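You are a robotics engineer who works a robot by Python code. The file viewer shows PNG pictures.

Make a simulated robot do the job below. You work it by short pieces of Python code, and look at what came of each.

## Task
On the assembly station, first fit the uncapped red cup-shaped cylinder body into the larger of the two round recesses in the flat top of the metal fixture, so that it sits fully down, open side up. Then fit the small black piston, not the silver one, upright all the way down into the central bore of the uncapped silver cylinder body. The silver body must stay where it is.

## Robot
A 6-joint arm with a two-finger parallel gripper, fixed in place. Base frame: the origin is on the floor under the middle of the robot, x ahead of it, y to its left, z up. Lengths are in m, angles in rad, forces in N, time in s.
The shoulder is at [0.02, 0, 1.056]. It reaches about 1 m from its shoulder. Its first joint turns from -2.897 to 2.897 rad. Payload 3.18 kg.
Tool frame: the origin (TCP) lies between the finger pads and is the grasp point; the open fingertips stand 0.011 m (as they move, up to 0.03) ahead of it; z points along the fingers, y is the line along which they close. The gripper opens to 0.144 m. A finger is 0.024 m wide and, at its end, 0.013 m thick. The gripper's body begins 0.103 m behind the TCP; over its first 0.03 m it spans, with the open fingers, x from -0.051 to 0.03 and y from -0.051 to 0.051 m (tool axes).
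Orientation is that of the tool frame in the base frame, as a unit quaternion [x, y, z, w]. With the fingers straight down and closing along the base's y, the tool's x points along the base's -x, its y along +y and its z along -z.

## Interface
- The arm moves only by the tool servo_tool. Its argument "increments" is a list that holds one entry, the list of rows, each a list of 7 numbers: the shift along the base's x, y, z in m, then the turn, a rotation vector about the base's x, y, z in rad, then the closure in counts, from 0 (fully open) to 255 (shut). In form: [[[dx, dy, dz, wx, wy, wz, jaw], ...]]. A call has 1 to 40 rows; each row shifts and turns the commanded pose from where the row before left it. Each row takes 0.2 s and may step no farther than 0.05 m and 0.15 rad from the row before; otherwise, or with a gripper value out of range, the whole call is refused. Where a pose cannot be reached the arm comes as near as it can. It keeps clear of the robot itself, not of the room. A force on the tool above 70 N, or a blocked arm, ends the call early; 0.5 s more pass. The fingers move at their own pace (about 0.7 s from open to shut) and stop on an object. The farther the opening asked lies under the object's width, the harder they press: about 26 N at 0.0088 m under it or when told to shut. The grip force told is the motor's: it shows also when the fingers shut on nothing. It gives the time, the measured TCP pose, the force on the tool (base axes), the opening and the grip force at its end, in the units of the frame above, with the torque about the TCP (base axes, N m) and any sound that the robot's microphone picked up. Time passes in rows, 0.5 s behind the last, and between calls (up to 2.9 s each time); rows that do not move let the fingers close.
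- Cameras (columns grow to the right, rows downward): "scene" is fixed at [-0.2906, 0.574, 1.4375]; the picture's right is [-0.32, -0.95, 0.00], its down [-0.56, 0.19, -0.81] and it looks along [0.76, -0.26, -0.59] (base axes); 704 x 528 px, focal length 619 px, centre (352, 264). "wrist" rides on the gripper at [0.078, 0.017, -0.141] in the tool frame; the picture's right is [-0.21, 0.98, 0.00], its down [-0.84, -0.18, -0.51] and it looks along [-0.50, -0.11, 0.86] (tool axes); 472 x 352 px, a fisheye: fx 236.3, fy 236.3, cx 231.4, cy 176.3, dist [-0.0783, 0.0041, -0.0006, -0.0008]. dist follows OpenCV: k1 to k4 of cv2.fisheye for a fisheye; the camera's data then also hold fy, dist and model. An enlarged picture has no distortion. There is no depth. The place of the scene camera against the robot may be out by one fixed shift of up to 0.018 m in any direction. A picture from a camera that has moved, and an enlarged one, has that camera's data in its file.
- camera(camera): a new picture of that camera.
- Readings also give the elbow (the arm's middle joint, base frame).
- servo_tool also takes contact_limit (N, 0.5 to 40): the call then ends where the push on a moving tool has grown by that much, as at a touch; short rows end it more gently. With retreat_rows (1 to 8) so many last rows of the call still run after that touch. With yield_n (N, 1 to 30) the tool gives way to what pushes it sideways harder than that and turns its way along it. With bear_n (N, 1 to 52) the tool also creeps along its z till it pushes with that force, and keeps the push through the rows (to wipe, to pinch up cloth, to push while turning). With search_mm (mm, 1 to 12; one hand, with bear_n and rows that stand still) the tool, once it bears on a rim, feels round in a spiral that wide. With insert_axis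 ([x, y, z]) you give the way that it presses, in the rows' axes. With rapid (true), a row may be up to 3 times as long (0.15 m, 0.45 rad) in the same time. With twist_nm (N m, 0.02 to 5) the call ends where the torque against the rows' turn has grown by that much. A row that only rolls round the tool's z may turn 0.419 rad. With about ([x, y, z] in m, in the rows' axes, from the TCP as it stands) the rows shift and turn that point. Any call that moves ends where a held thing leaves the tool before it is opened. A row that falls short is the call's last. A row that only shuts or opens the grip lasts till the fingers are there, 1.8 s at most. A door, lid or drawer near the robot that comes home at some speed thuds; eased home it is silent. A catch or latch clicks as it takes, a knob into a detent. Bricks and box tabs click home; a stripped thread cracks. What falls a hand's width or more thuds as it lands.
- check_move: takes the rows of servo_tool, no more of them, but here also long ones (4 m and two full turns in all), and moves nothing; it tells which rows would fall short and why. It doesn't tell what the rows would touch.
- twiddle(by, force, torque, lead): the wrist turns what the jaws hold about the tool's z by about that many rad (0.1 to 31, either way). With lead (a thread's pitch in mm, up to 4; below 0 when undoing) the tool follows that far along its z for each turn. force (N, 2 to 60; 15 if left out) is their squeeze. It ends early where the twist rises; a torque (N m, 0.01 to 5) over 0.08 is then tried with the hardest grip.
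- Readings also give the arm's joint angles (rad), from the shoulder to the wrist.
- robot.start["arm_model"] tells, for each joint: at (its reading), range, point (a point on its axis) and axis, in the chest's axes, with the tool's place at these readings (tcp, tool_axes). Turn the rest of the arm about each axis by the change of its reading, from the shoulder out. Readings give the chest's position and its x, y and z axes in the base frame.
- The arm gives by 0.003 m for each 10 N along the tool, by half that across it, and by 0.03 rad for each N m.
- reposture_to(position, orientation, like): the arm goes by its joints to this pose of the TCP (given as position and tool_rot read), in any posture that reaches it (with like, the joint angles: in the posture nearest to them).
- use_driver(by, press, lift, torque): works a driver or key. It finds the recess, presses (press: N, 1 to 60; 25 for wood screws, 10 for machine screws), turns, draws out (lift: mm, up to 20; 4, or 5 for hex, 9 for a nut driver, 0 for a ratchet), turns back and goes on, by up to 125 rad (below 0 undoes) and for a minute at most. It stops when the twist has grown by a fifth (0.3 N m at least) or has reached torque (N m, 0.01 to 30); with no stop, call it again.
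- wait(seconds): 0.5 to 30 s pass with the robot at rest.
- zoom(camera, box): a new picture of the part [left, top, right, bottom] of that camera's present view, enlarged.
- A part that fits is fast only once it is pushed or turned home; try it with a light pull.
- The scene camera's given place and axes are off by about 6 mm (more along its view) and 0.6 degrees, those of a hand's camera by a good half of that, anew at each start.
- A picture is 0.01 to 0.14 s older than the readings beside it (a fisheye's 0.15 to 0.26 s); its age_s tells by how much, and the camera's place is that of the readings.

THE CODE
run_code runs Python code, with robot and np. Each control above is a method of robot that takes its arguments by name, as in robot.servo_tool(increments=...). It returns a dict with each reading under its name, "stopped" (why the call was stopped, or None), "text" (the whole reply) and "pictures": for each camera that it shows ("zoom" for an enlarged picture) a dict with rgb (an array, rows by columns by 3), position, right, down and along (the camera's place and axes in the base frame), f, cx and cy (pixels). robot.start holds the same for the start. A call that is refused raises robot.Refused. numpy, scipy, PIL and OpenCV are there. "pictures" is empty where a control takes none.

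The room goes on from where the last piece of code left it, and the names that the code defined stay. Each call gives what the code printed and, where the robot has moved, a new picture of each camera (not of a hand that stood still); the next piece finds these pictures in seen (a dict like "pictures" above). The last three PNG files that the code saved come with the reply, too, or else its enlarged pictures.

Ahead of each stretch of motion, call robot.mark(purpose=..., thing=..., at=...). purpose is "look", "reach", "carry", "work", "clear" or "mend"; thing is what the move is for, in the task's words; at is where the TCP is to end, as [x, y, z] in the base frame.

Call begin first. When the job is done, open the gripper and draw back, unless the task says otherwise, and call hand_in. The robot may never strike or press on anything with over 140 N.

Request:
begin()

```text
The code runs in /workdir/runs/start0.
clock: 0.0
position: [0.4327, -0.0756, 0.956]
tool_rot: [0.0, 1.0, -0.001, 0.0]
ft_force: [0.0, 0.4, 0.0]
moment: [0.0, -0.01, 0.0]
grip_width: 0.1433
grip_force: 0.0
joint angles: [0.183, 0.281, 0.0, 2.039, 0.0, 0.822, -0.185]
elbow: [0.1649, -0.0293, 1.4264]
chest position: [0.0008, 0.0004, 1.0561]
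chest axes: [[1.0, 0.0, 0.0], [0.0, 1.0, 0.0], [0.0, 0.0, 1.0]]
at 0 s; pictures: scene, wrist
```

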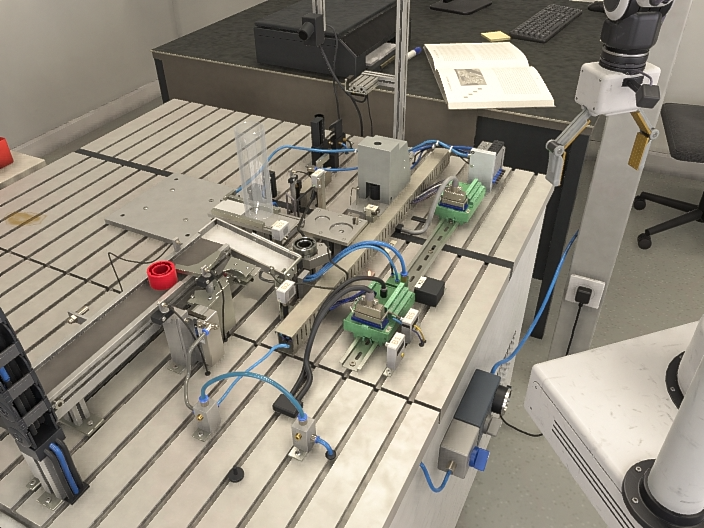

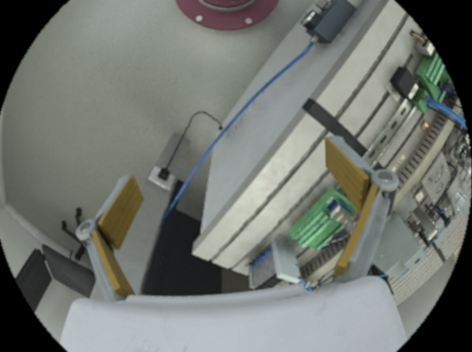

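```python
print({k:v for k,v in robot.start.items() if k not in('pictures',)})
for k,p in robot.start['pictures'].items(): print(k,{a:b for a,b in p.items() if a!='rgb'})
from PIL import Image
def Z(cam,box,name=None):
    r=robot.zoom(camera=cam,box=box); p=r['pictures']['zoom']
    if name: Image.fromarray(p['rgb']).save(name)
    return p
z1=Z('scene',[260,170,400,275],'z1.png')
z2=Z('scene',[120,230,240,320],'z2.png')
z3=Z('scene',[180,100,440,295],'z3.png')
print({a:b for a,b in z1.items() if a!='rgb'}, z1['rgb'].shape)
```

```text
{'stopped': None, 'text': 'clock: 0.0\nposition: [0.4327, -0.0756, 0.956]\ntool_rot: [0.0, 1.0, -0.001, 0.0]\nft_force: [0.0, 0.4, 0.0]\nmoment: [0.0, -0.01, 0.0]\ngrip_width: 0.1433\ngrip_force: 0.0\njoint angles: [0.183, 0.281, 0.0, 2.039, 0.0, 0.822, -0.185]\nelbow: [0.1649, -0.0293, 1.4264]\nchest position: [0.0008, 0.0004, 1.0561]\nchest axes: [[1.0, 0.0, 0.0], [0.0, 1.0, 0.0], [0.0, 0.0, 1.0]]', 'clock': 0.0, 'position': [0.4327, -0.0756, 0.956], 'tool_rot': [0.0, 1.0, -0.001, 0.0], 'ft_force': [0.0, 0.4, 0.0], 'moment': [0.0, -0.01, 0.0], 'grip_width': 0.1433, 'grip_force': 0.0, 'joint angles': [0.183, 0.281, 0.0, 2.039, 0.0, 0.822, -0.185], 'elbow': [0.1649, -0.0293, 1.4264], 'chest position': [0.0008, 0.0004, 1.0561], 'chest axes': [[1.0, 0.0, 0.0], [0.0, 1.0, 0.0], [0.0, 0.0, 1.0]], 'arm_model': {'at': [0.18413, 0.2817, 0.0, 2.03785, 0.0, 0.82205, -0.18413], 'range': [[-2.86234, 2.86234], [-1.46608, 2.05949], [0.0, 0.0], [0.03491, 2.56563], [-2.86234, 2.86234], [-2.00713, 0.95993], [-3.00197, 3.00197]], 'point': [[0.02, 0.0, -0.1684], [0.02, 0.0, 0.0], [0.0522, -0.006, 0.1134], [0.1637, -0.0268, 0.3673], [0.2668, -0.046, 0.3221], [0.4316, -0.0767, 0.1663], [0.4316, -0.0767, 0.0963]], 'axis': [[0.0, 0.0, -1.0], [0.1831, 0.9831,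 0.0], [0.0, 0.0, 0.0], [0.1831, 0.9831, 0.0], [0.7202, -0.1341, -0.6807], [0.1831, 0.9831, 0.0], [0.0001, 0.0, -1.0]], 'slides': [False, False, False, False, False, False, False], 'tcp': [0.4317, -0.0767, -0.0997], 'tool_axes': [[-1.0, 0.0, -0.0001], [0.0, 1.0, 0.0], [0.0001, 0.0, -1.0]]}}
scene {'position': array([-0.2906,  0.574 ,  1.4375]), 'right': array([-0.3172, -0.9484,  0.    ]), 'down': array([-0.5627,  0.1882, -0.805 ]), 'along': array([ 0.7634, -0.2553, -0.5933]), 'f': 618.8, 'cx': 352.0, 'cy': 264.0, 'age_s': 0.077}
wrist {'position': array([ 0.3542, -0.0601,  1.0985]), 'right': array([ 2.071e-01,  9.784e-01, -5.000e-04]), 'down': array([ 0.8426, -0.178 ,  0.5083]), 'along': array([ 0.4972, -0.1057, -0.8612]), 'f': 236.3, 'cx': 231.4, 'cy': 176.3, 'fy': 236.3, 'dist': array([-0.0783,  0.0041, -0.0006, -0.0008]), 'model': 'fisheye', 'age_s': 0.197}
{'position': array([-0.2906,  0.574 ,  1.4375]), 'right': array([-0.3172, -0.9484,  0.    ]), 'down': array([-0.5627,  0.1882, -0.805 ]), 'along': array([ 0.7634, -0.2553, -0.5933]), 'f': 3111.6, 'cx': 462.6, 'cy': 472.7, 'age_s': 0.077} (528, 704, 3)
at 0 s; pictures: z1.png, z2.png, z3.png
```

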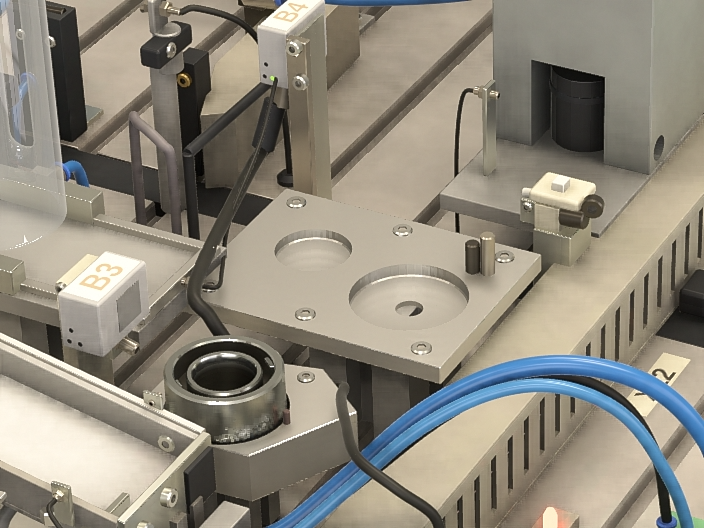

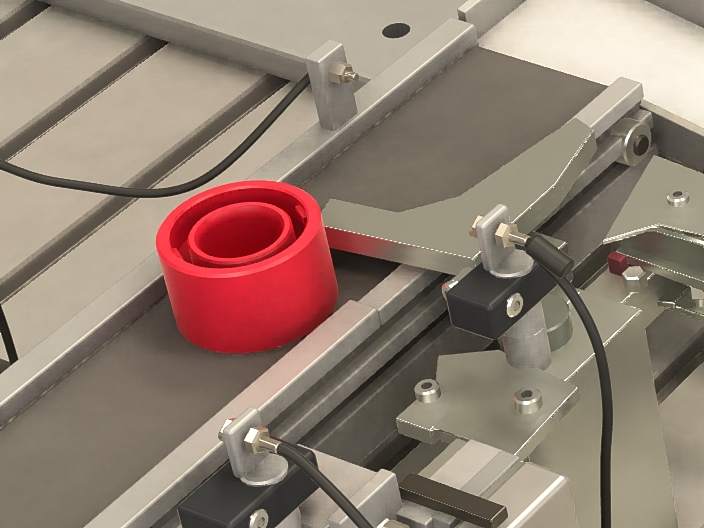

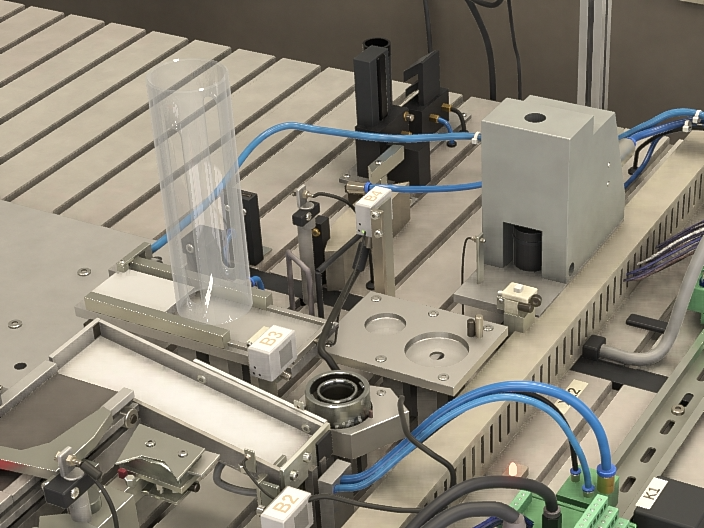

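```python
z1=Z('scene',[335,205,375,235],'z1.png')
z2=Z('scene',[280,225,340,270],'z2.png')
z3=Z('scene',[0,100,300,325],'z3.png')
```

```text
at 0 s; pictures: z1.png, z2.png, z3.png
```

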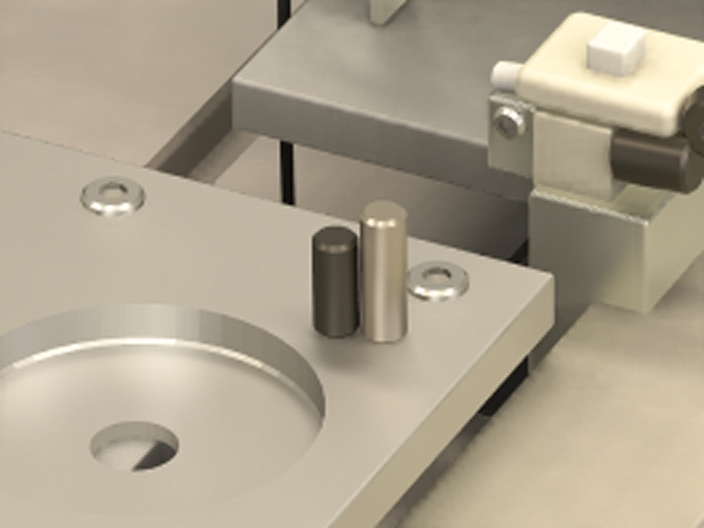

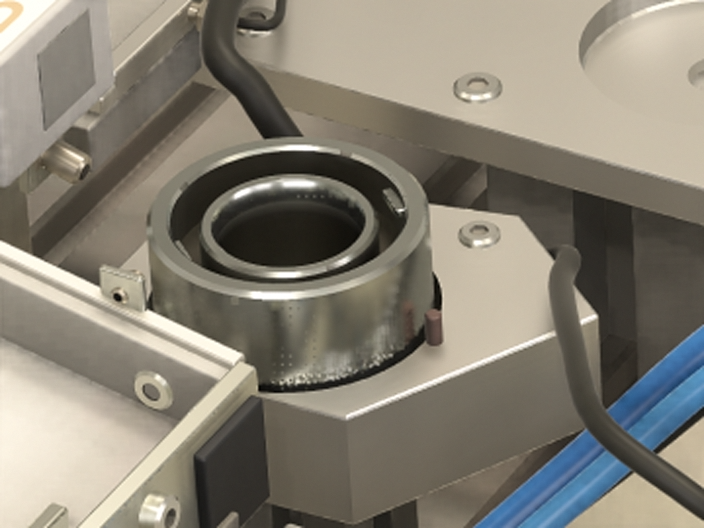

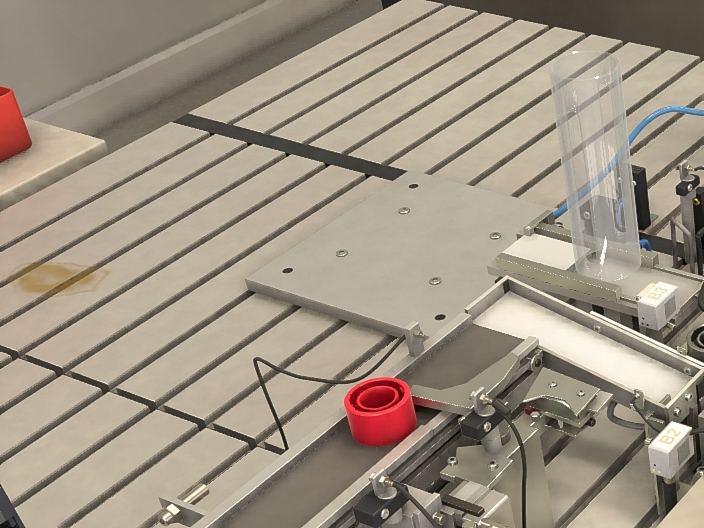

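```python
z1=Z('scene',[300,90,540,270],'z1.png')
z2=Z('scene',[0,290,300,515],'z2.png')
z3=Z('scene',[230,240,490,435],'z3.png')
```

```text
at 0 s; pictures: z1.png, z2.png, z3.png
```

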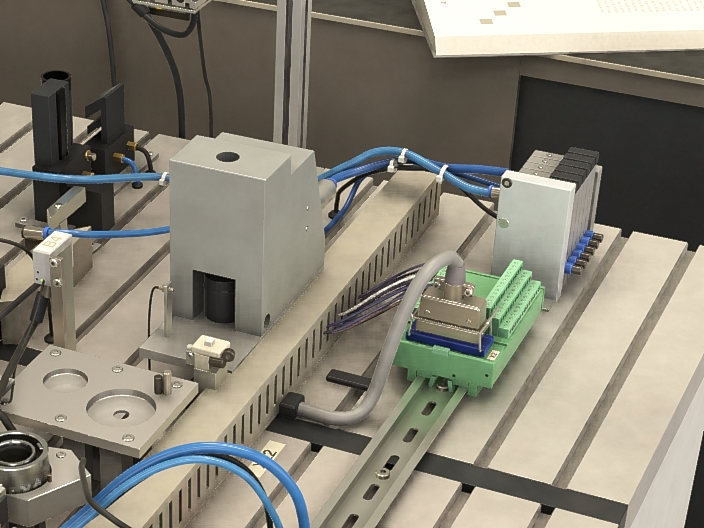

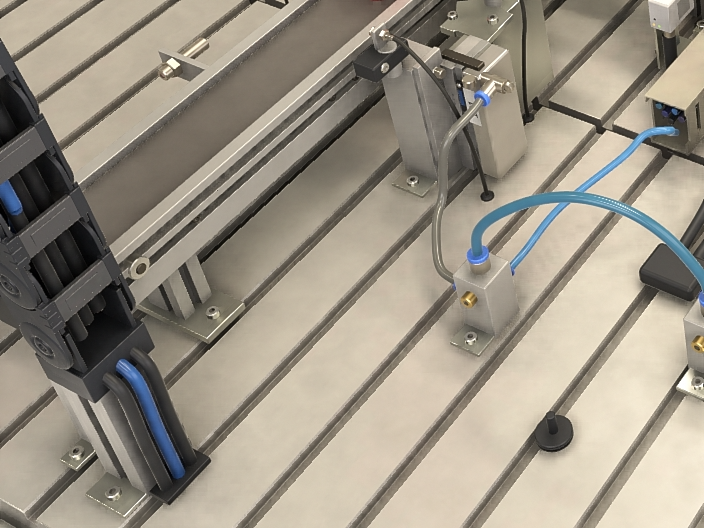

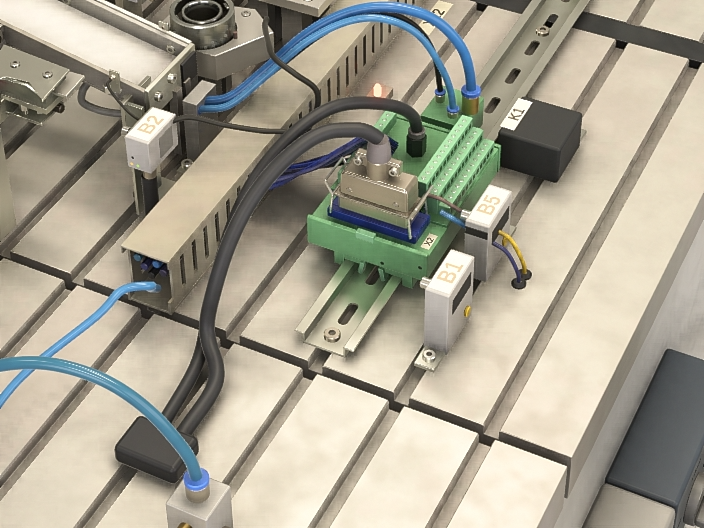

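```python
z1=Z('scene',[206,450,266,495],'z1.png')
z2=Z('scene',[150,348,390,528],'z2.png')
z3=Z('scene',[330,300,634,528],'z3.png')
```

```text
at 0 s; pictures: z1.png, z2.png, z3.png
```

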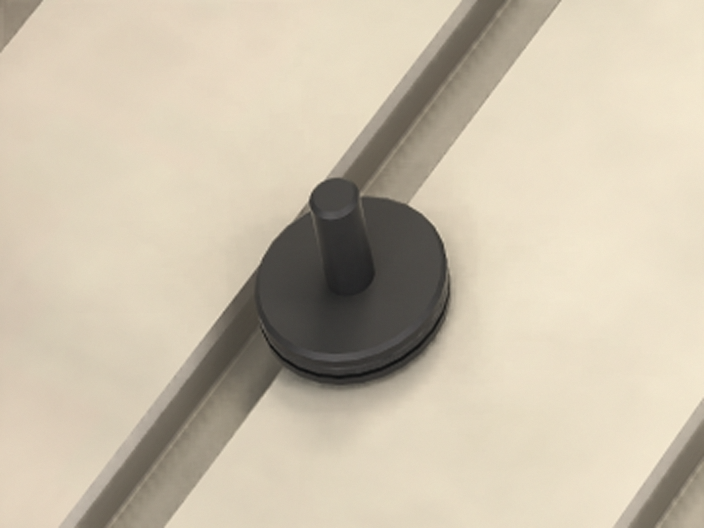

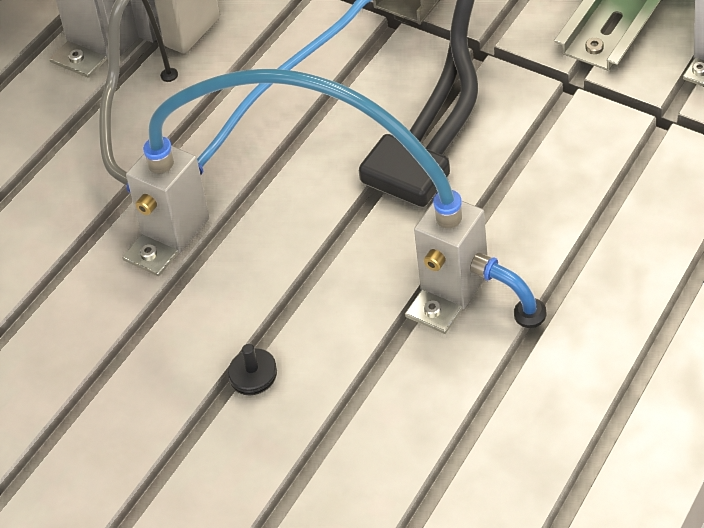

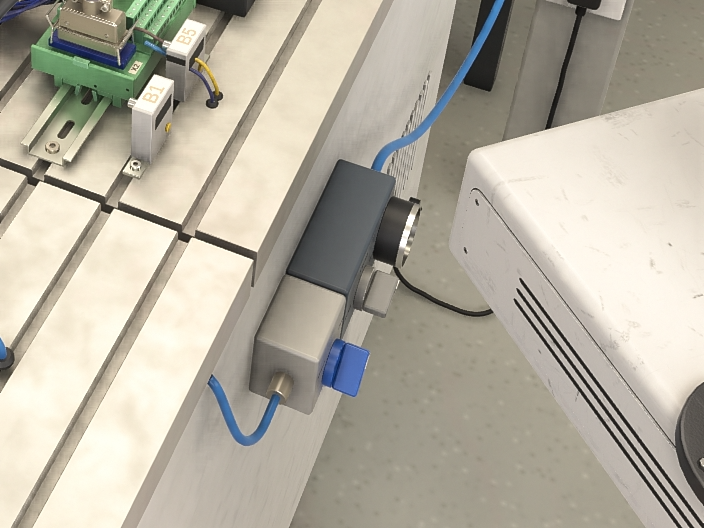

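```python
z1=Z('scene',[40,280,160,370],'z1.png')
z2=Z('scene',[150,230,310,350],'z2.png')
z3=Z('scene',[240,105,400,225],'z3.png')
```

```text
at 0 s; pictures: z1.png, z2.png, z3.png
```

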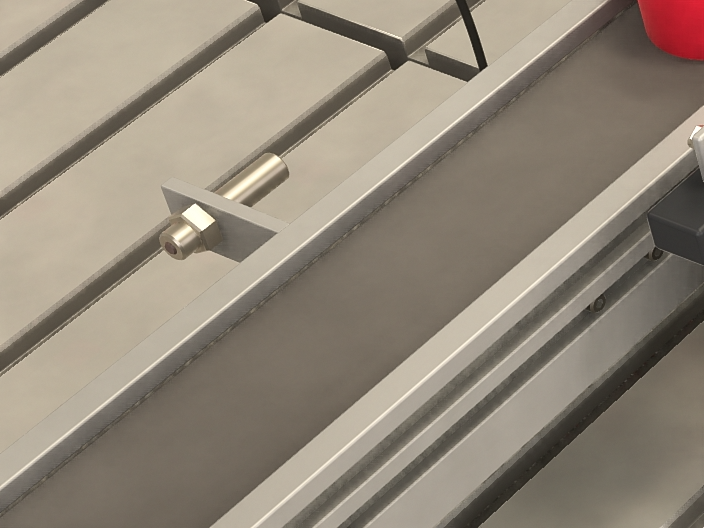

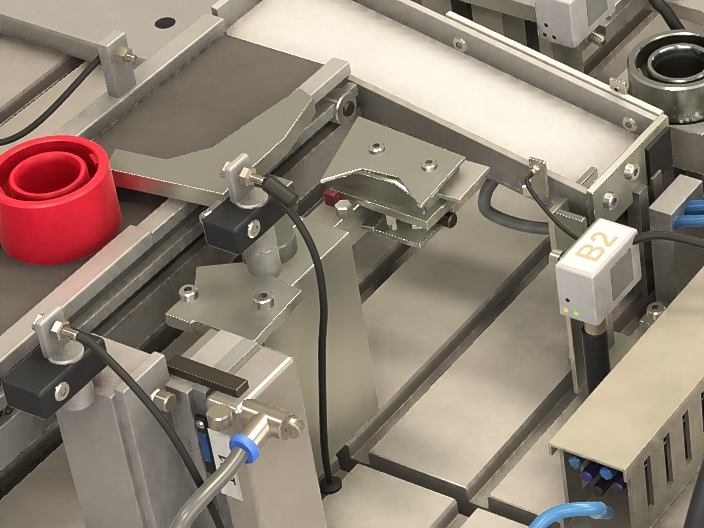

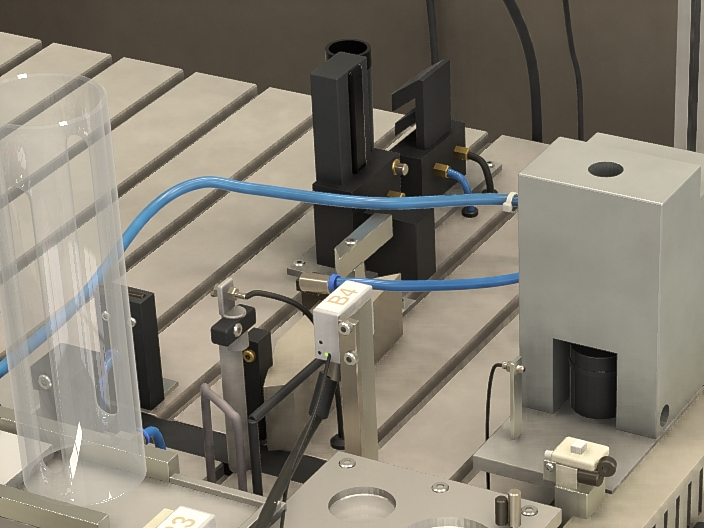

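```python
w1=Z('wrist',[330,100,472,300],'z1.png')
w2=Z('wrist',[300,0,472,150],'z2.png')
z3=Z('scene',[520,0,704,200],'z3.png')
print({a:b for a,b in w1.items() if a!='rgb'}, w1['rgb'].shape)
```

```text
{'position': array([ 0.3542, -0.0601,  1.0985]), 'right': array([ 2.071e-01,  9.784e-01, -5.000e-04]), 'down': array([ 0.8426, -0.178 ,  0.5083]), 'along': array([ 0.4972, -0.1057, -0.8612]), 'f': 110.0, 'cx': 235.8, 'cy': 235.8, 'age_s': 0.197} (472, 472, 3)
at 0 s; pictures: z1.png, z2.png, z3.png
```

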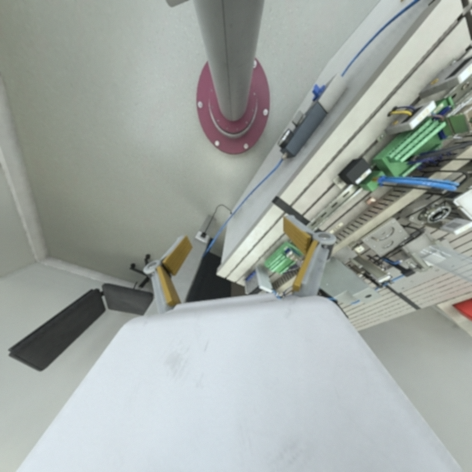

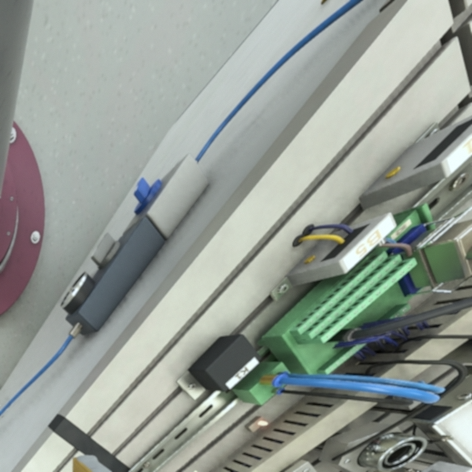

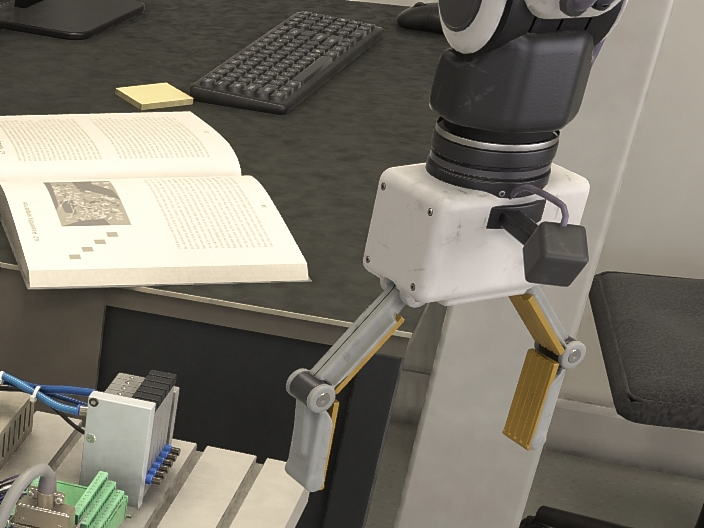

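```python
import cv2
from scipy.spatial.transform import Rotation as Rot
from scipy.optimize import least_squares
def axes(p): return np.array([p['right'],p['down'],p['along']],float)
def ray(p,u,v):
    if p.get('model')=='fisheye':
        K=np.array([[p['f'],0,p['cx']],[0,p['fy'],p['cy']],[0,0,1.]])
        x,y=cv2.fisheye.undistortPoints(np.array([[[u,v]]],float),K,np.array(p['dist'],float))[0,0]
    else: x,y=(u-p['cx'])/p['f'],(v-p['cy'])/p['f']
    d=np.array([x,y,1.])@axes(p); return d/np.linalg.norm(d)
def proj(p,X):
    X=np.atleast_2d(X); c=(X-p['position'])@axes(p).T
    if p.get('model')=='fisheye':
        r=np.hypot(c[:,0],c[:,1]); th=np.arctan2(r,c[:,2]); k=p['dist']
        td=th*(1+k[0]*th**2+k[1]*th**4+k[2]*th**6+k[3]*th**8)
        return np.c_[p['cx']+p['f']*td*c[:,0]/r,p['cy']+p['fy']*td*c[:,1]/r]
    return np.c_[p['cx']+p['f']*c[:,0]/c[:,2],p['cy']+p['f']*c[:,1]/c[:,2]]
def onz(p,u,v,z):
    d=ray(p,u,v); return p['position']+d*(z-p['position'][2])/d[2]
def tri(obs):
    A=np.zeros((3,3));b=np.zeros(3)
    for p,u,v in obs:
        d=ray(p,u,v);M=np.eye(3)-np.outer(d,d);A+=M;b+=M@p['position']
    X=np.linalg.solve(A,b)
    return X,[float(np.linalg.norm(np.cross(X-p['position'],ray(p,u,v)))) for p,u,v in obs]
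def save(p,name,s=1):
    im=Image.fromarray(p['rgb'])
    if s!=1: im=im.resize((int(im.width*s),int(im.height*s)),Image.BICUBIC)
    im.save(name)
np.set_printoptions(precision=4,suppress=True)
w1=Z('wrist',[412,140,472,210]); save(w1,'z1.png',2)
print({a:b for a,b in w1.items() if a!='rgb'}, w1['rgb'].shape)
w2=Z('wrist',[380,50,440,110]); save(w2,'z2.png',2)
print({a:b for a,b in w2.items() if a!='rgb'}, w1['rgb'].shape)
sF=Z('scene',[260,170,400,275])
sK=Z('scene',[390,260,470,320],'z3.png')
```

```text
{'position': array([ 0.3542, -0.0601,  1.0985]), 'right': array([ 0.2071,  0.9784, -0.0005]), 'down': array([ 0.8426, -0.178 ,  0.5083]), 'along': array([ 0.4972, -0.1057, -0.8612]), 'f': 110.0, 'cx': 235.8, 'cy': 235.8, 'age_s': 0.197} (472, 472, 3)
{'position': array([ 0.3542, -0.0601,  1.0985]), 'right': array([ 0.2071,  0.9784, -0.0005]), 'down': array([ 0.8426, -0.178 ,  0.5083]), 'along': array([ 0.4972, -0.1057, -0.8612]), 'f': 263.7, 'cx': -93.8, 'cy': 565.4, 'age_s': 0.197} (472, 472, 3)
at 0 s; pictures: z1.png, z2.png, z3.png
```

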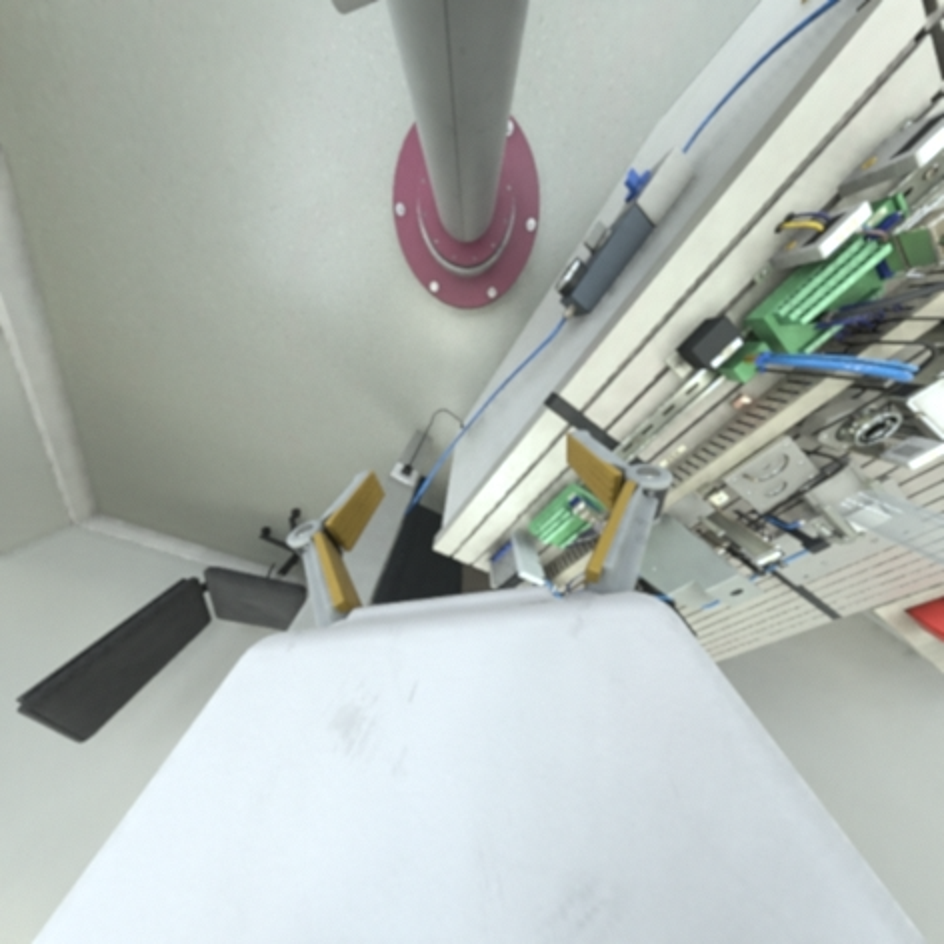

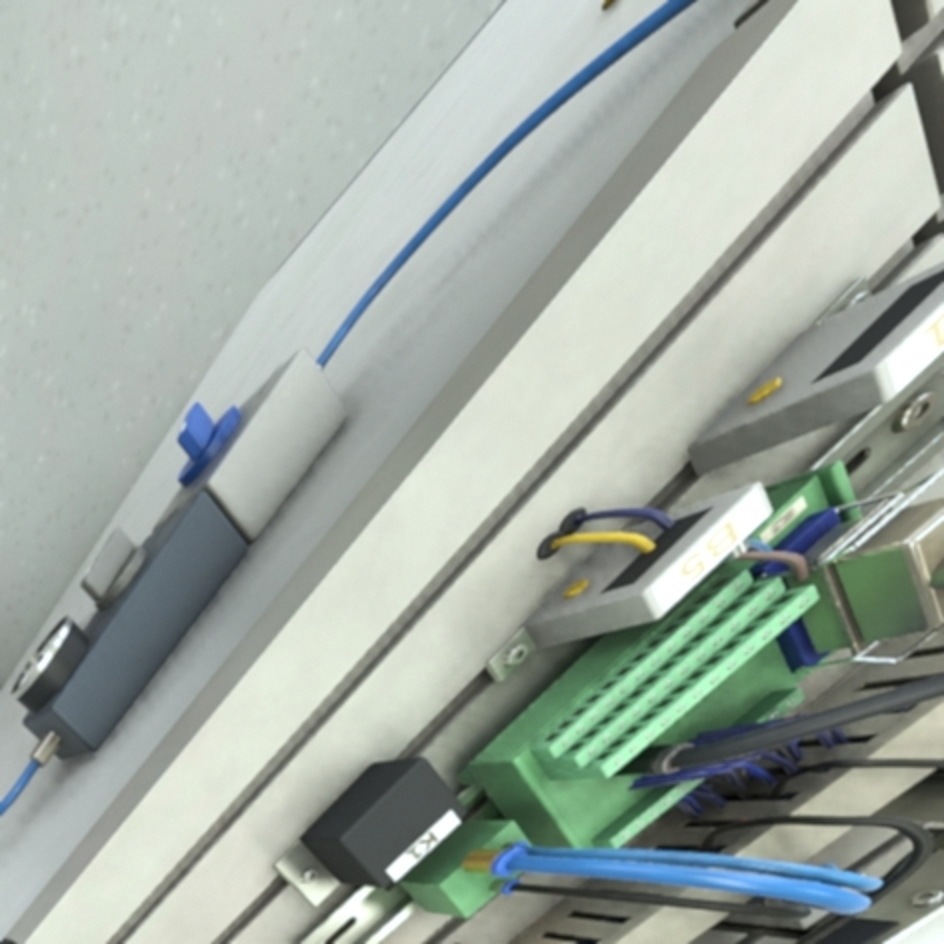

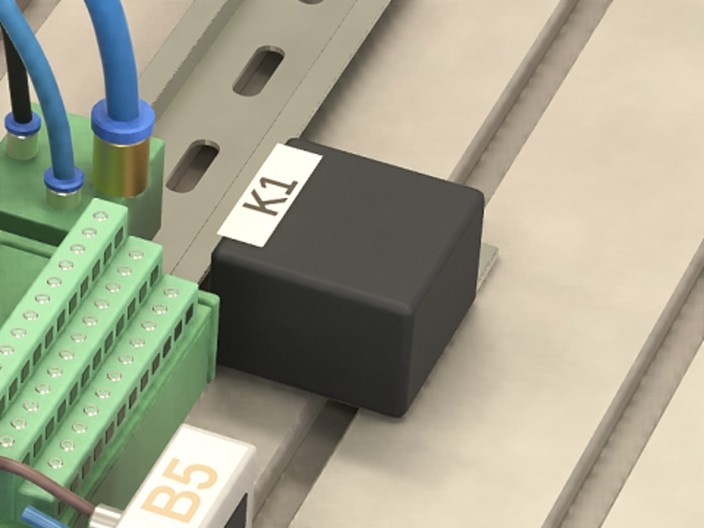

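```python
S0=robot.start['pictures']['scene']; W0=robot.start['pictures']['wrist']
print('K1',tri([(sK,270,195),(w2,212,422.5)]))
print('silver',tri([(sF,224,370),(w1,440,212.5)]))
print('recess',tri([(sF,409,297),(w1,384,232)]))
sB=Z('scene',[230,240,490,435])
print('grommet',tri([(sB,518,283),(w2,573/2,521/2)]),tri([(sB,526,274),(w2,548/2,546/2)]))
print('rail screw',tri([(sB,332,335),(w2,914/2,412/2)]))
w3=Z('wrist',[420,165,450,200]); save(w3,'z1.png',2)
print({a:b for a,b in w3.items() if a!='rgb'}, w1['rgb'].shape)
w4=Z('wrist',[444,148,464,172]); save(w4,'z2.png',2)
print({a:b for a,b in w4.items() if a!='rgb'}, w1['rgb'].shape)
```

```text
K1 (array([0.4236, 0.2175, 0.8181]), [0.00021329805580776493, 0.00021329805580763304])
silver (array([0.5326, 0.3805, 0.8561]), [0.0022972174847635755, 0.00229721748476363])
recess (array([0.5777, 0.3022, 0.8398]), [0.00298138519146018, 0.002981385191460068])
grommet (array([0.3163, 0.2614, 0.7902]), [0.0001162546532673053, 0.00011625465326729183]) (array([0.3219, 0.2545, 0.7903]), [0.00031327160868161726, 0.00031327160868167863])
rail screw (array([0.311 , 0.3718, 0.7906]), [7.892255726723174e-05, 7.892255726715439e-05])
{'position': array([ 0.3542, -0.0601,  1.0985]), 'right': array([ 0.2071,  0.9784, -0.0005]), 'down': array([ 0.8426, -0.178 ,  0.5083]), 'along': array([ 0.4972, -0.1057, -0.8612]), 'f': 1046.1, 'cx': -1176.7, 'cy': 188.6, 'age_s': 0.197} (472, 472, 3)
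{'position': array([ 0.3542, -0.0601,  1.0985]), 'right': array([ 0.2071,  0.9784, -0.0005]), 'down': array([ 0.8426, -0.178 ,  0.5083]), 'along': array([ 0.4972, -0.1057, -0.8612]), 'f': 1060.3, 'cx': -1542.7, 'cy': 374.1, 'age_s': 0.197} (472, 472, 3)
at 0 s; pictures: z1.png, z2.png
```

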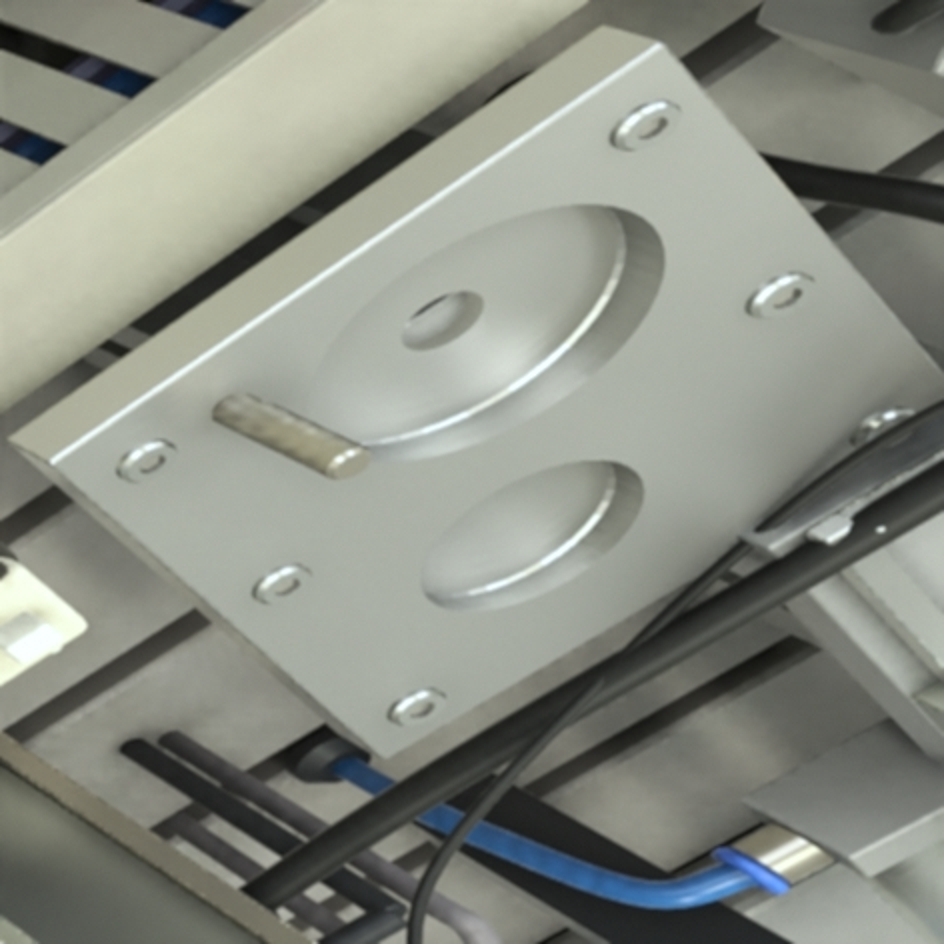

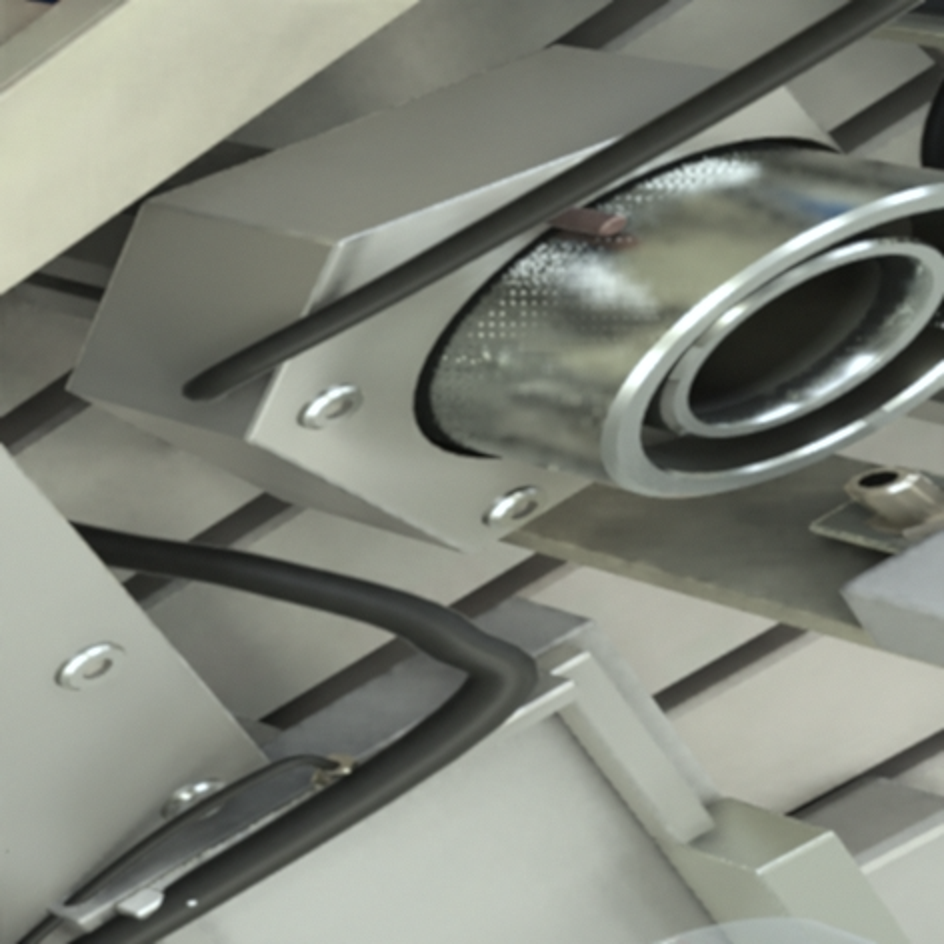

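```python
pairs={'s1':((421,347),(648,124)),'s2':((305,313),(783,293)),'s3':((504,256),(149,459)),'s4':((402,230),(283,583)),'s5':((296,202),(418,706)),'pin':((488,236),(348,461)),'c1':((442,370),(661,45)),'c2':((541,255),(53,463)),'rec':((409,297),(489,333))}
for k,(a,b) in pairs.items(): print(k,tri([(sF,*a),(w3,b[0]/2,b[1]/2)]))
print('silver',tri([(sF,224,370),(w4,812/2,338/2)]))
sR=Z('scene',[120,230,240,320]); sP=Z('scene',[206,450,266,495])
for z in (0.88,0.9,0.92,0.94):
    a=onz(sR,157,240,z);b=onz(sR,322,216,z);print(z,onz(sR,239.5,228,z),np.linalg.norm(a-b))
for z in (0.785,0.795):
    a=onz(sP,256,296,z);b=onz(sP,449,266,z);print(z,onz(sP,352,280,z),np.linalg.norm(a-b))
z=0.84;print('recess d',np.linalg.norm(onz(sF,349,297,z)-onz(sF,469,297,z)))
z=0.86;print('silver d',np.linalg.norm(onz(sF,163,372,z)-onz(sF,285,370,z)))
```

```text
s1 (array([0.5479, 0.3082, 0.8415]), [0.0008733525619462887, 0.0008733525619466528])
s2 (array([0.5808, 0.3398, 0.8414]), [0.0009018894947153682, 0.0009018894947156355])
s3 (array([0.5922, 0.2629, 0.8423]), [0.000977468510671107, 0.0009774685106711189])
s4 (array([0.6213, 0.2918, 0.8418]), [0.0008316770224061474, 0.0008316770224060813])
s5 (array([0.6522, 0.3227, 0.8417]), [0.0007843280803478194, 0.0007843280803479946])
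pin (array([0.5848, 0.2715, 0.8568]), [0.0009484863772551013, 0.0009484863772550558])
c1 (array([0.5356, 0.305 , 0.8402]), [7.24164962240655e-05, 7.241649622399761e-05])
c2 (array([0.5901, 0.2498, 0.8417]), [0.0006251627705273613, 0.0006251627705273242])
rec (array([0.5793, 0.3025, 0.8413]), [0.0007455311555640813, 0.000745531155564304])
silver (array([0.5369, 0.3799, 0.8547]), [0.0010131345914119129, 0.0010131345914118452])
0.88 [0.5062 0.6104 0.88  ] 0.04101368541679918
0.9 [0.4776 0.6091 0.9   ] 0.03954234244220545
0.92 [0.449  0.6078 0.92  ] 0.03807099946761172
0.94 [0.4204 0.6065 0.94  ] 0.036599656493018086
0.785 [0.1854 0.5637 0.785 ] 0.019806197660407483
0.795 [0.1781 0.5639 0.795 ] 0.019502654401244136
recess d 0.04206248223335358
silver d 0.03988195079330917
at 0 s; pictures: 027_zoom.png, 028_zoom.png
```

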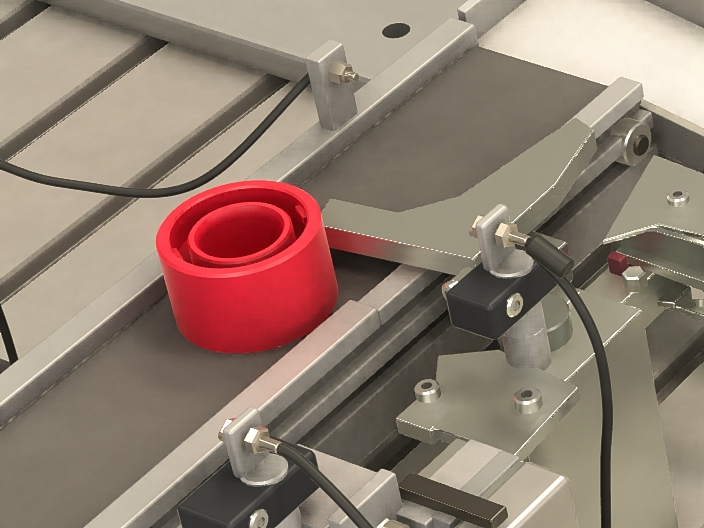

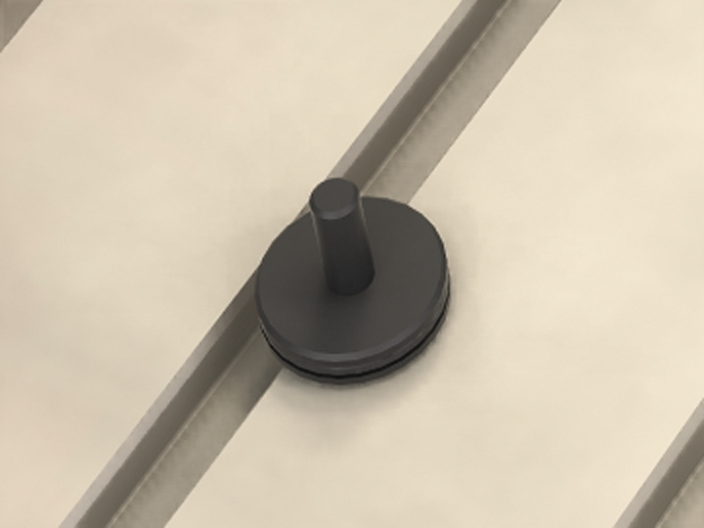

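```python
state={'r':robot.start,'jaw':0}
log=[]
def Rdown(yaw): return Rot.from_euler('z',yaw)*Rot.from_quat([0,1,0,0])
def jaw_of(w): return float(np.clip(255*(1-w/0.144),0,255))
def plan(pts,R1=None,jaw=None,vmax=0.04,wmax=0.12,nmin=3,jaw_frac=0.8):
    from scipy.interpolate import PchipInterpolator
    r=state['r'];p0=np.array(r['position']);R0=Rot.from_quat(r['tool_rot'])
    P=np.vstack([p0,np.atleast_2d(pts)])
    s=np.r_[0,np.cumsum(np.linalg.norm(np.diff(P,axis=0),axis=1))+1e-9]
    f=PchipInterpolator(s/s[-1],P,axis=0)
    rv=np.zeros(3) if R1 is None else (R1*R0.inv()).as_rotvec()
    n=int(max(nmin,np.ceil(s[-1]/vmax)+2,np.ceil(np.linalg.norm(rv)/wmax)+2))
    v=np.minimum(1,np.minimum(np.arange(1,n+1),np.arange(n,0,-1))/3.);t=np.r_[0,np.cumsum(v)]/v.sum()
    Q=f(t);j0=state['jaw'];j1=j0 if jaw is None else jaw
    return [[*map(float,Q[i+1]-Q[i]),*map(float,rv*(t[i+1]-t[i])),float(round(j0+(j1-j0)*min(1,t[i+1]/jaw_frac)))] for i in range(n)]
def run(rows,**kw):
    r=robot.servo_tool(increments=[rows],**kw);state['r']=r;state['jaw']=rows[-1][6];log.append(r)
    print(r['text']); 
    if r['stopped']: print('STOPPED',r['stopped'])
    return r
def ZA(cam,X,half,name=None,s=2):
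    p=robot.camera(camera=cam)['pictures'][cam];u,v=proj(p,np.array(X,float))[0]
    hx,hy=(half*4/3,half) if cam=='scene' else (half,half)
    H,W=p['rgb'].shape[:2]
    z=Z(cam,[int(max(0,round(u-hx))),int(max(0,round(v-hy))),int(min(W,round(u+hx))),int(min(H,round(v+hy)))])
    z['tcp']=np.array(state['r']['position']);z['quat']=np.array(state['r']['tool_rot'])
    if name: save(z,name,s)
    return z
for z in (w1,w2,w3,w4): z['tcp']=np.array(robot.start['position']);z['quat']=np.array(robot.start['tool_rot'])
sG0=Z('scene',[530,90,680,200])
robot.mark(purpose='reach',thing='red cylinder body',at=[0.485,0.61,0.91])
rows=plan([[0.462,0.33,1.0]],Rdown(np.radians(-27)),jaw_of(0.07))
print(robot.check_move(increments=[rows])['text'])
r=run(rows)
```

```text
would fall short: row 9, 10, 11, 13 (row 9: joint 5 at its end (1 is at the shoulder); short by 0.013 m and 0.017 rad; no clear posture reaches the last pose from here; it does with the tool turned by [0.244, 0.087, 0.0] rad about the base axes)
clock: 2.4
position: [0.451, 0.2046, 0.984]
tool_rot: [0.161, 0.987, -0.001, 0.002]
ft_force: [0.6, -0.2, -0.5]
moment: [0.01, 0.0, -0.02]
grip_width: 0.0764
grip_force: 0.0
joint angles: [-0.447, 0.368, 0.0, 1.801, -0.003, 0.969, 0.773]
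elbow: [0.1803, 0.0775, 1.4067]
out of reach, approached as far as the arm can: row 9 (row 9: joint 5 at its end (1 is at the shoulder); short by 0.014 m and 0.017 rad)
joints allow a turn about the tool's z of: [2.094, -3.665]
chest position: [0.0008, 0.0004, 1.0561]
chest axes: [[1.0, 0.0, 0.0], [0.0, 1.0, 0.0], [0.0, 0.0, 1.0]]
at 2 s; pictures: scene, wrist, 029_zoom.png
```

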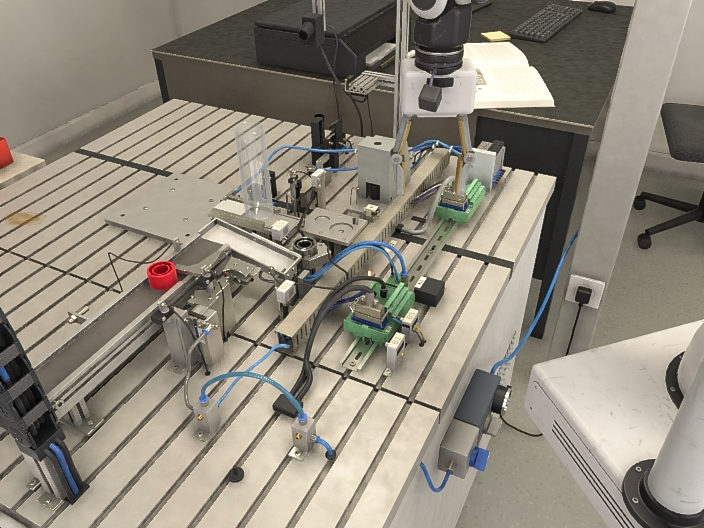

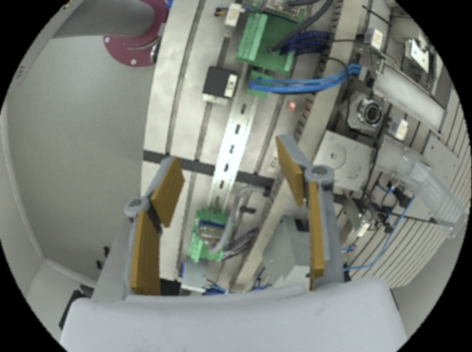

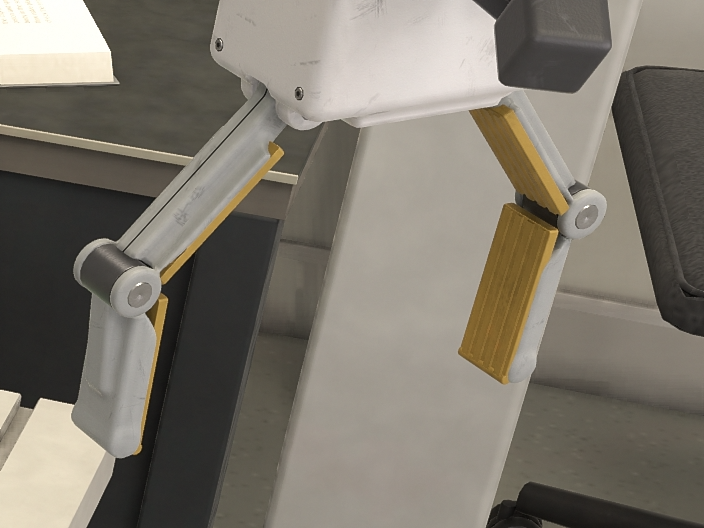

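```python
AM=robot.start['arm_model'];CH=np.array(robot.start['chest position'])
q_at=np.array(AM['at']);RNG=np.array(AM['range']);IDX=[0,1,3,4,5,6]
def fk(q,all_=False):
    R=np.eye(3);t=np.zeros(3);pts=[]
    for i in range(7):
        a=np.array(AM['axis'][i]);p=np.array(AM['point'][i]);pts.append(R@p+t+CH)
        if np.linalg.norm(a)<.5: continue
        Ri=Rot.from_rotvec(a/np.linalg.norm(a)*(q[i]-q_at[i])).as_matrix()
        t=R@(p-Ri@p)+t;R=R@Ri
    P=R@np.array(AM['tcp'])+t+CH;RR=R@np.array(AM['tool_axes']).T
    return (P,RR,pts) if all_ else (P,RR)
print(fk(state['r']['joint angles'])[0],state['r']['position'])
def ik(P,R,q0=None):
    q0=np.array(state['r']['joint angles'] if q0 is None else q0,float);Rm=R.as_matrix()
    def res(x):
        q=np.zeros(7);q[IDX]=x;p,r=fk(q);return np.r_[p-P,0.3*Rot.from_matrix(r@Rm.T).as_rotvec()]
    s=least_squares(res,np.clip(q0[IDX],RNG[IDX,0]+1e-4,RNG[IDX,1]-1e-4),bounds=(RNG[IDX,0],RNG[IDX,1]))
    q=np.zeros(7);q[IDX]=s.x;return q,np.linalg.norm(s.fun)
def Rlean(az,tilt,yaw=None):
    yaw=az if yaw is None else yaw
    return Rot.from_rotvec(-tilt*np.array([-np.sin(az),np.cos(az),0]))*Rdown(yaw)
for name,P in dict(red=[0.485,0.61,0.885],redup=[0.485,0.61,0.94],rec=[0.579,0.302,0.85],recup=[0.579,0.302,0.90],sil=[0.537,0.38,0.857],silup=[0.537,0.38,0.90],pis=[0.182,0.564,0.795],pisup=[0.182,0.564,0.88]).items():
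    P=np.array(P);az=np.arctan2(P[1],P[0]-0.02)
    for t in range(0,60,1):
        R=Rlean(az,np.radians(t));q,e=ik(P-R.apply([0,0,0.028]),R)
        if e<2e-4: print(name,'az',np.degrees(az).round(1),'min tilt',t,q);break
b1=ZA('wrist',[0.595,0.31,0.841],36,'z1.png')
b2=ZA('wrist',[0.537,0.38,0.855],22,'z2.png')
b3=ZA('wrist',[0.485,0.61,0.89],10,'z3.png')
print(b3['f'])
```

```text
[0.4521 0.2063 0.9856] [0.451, 0.2046, 0.984]
red az 52.7 min tilt 17 [-0.9201  0.9891  0.      0.9157 -0.0003  0.9402  0.0008]
redup az 52.7 min tilt 20 [-0.9201  0.8976  0.      0.9502 -0.0003  0.9448  0.0008]
rec az 28.4 min tilt 3 [-0.4954  0.8277  0.      1.3168 -0.      0.9448  0.0001]
recup az 28.4 min tilt 6 [-0.4954  0.7316  0.      1.3494 -0.      0.9559  0.0001]
sil az 36.3 min tilt 4 [-0.6342  0.8224  0.      1.3057 -0.      0.9438  0.0003]
silup az 36.3 min tilt 7 [-0.6342  0.7353  0.      1.3441 -0.0001  0.9402  0.0004]
pis az 74.0 min tilt 0 [-1.2923  0.8299  0.      1.5023 -0.      0.8096  0.0012]
pisup az 74.0 min tilt 1 [-1.2923  0.6975  0.      1.4757 -0.      0.9511  0.0012]
Traceback (most recent call last):
  File "code11", line 30, in <module>
    b3=ZA('wrist',[0.485,0.61,0.89],10,'z3.png')
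  File "code10", line 26, in ZA
    z=Z(cam,[int(max(0,round(u-hx))),int(max(0,round(v-hy))),int(min(W,round(u+hx))),int(min(H,round(v+hy)))])
  File "code1", line 6, in Z
    r=robot.zoom(camera=cam,box=box); p=r['pictures']['zoom']
Refused: the op, or a key or number that it needs
at 2 s; pictures: z1.png, z2.png
```

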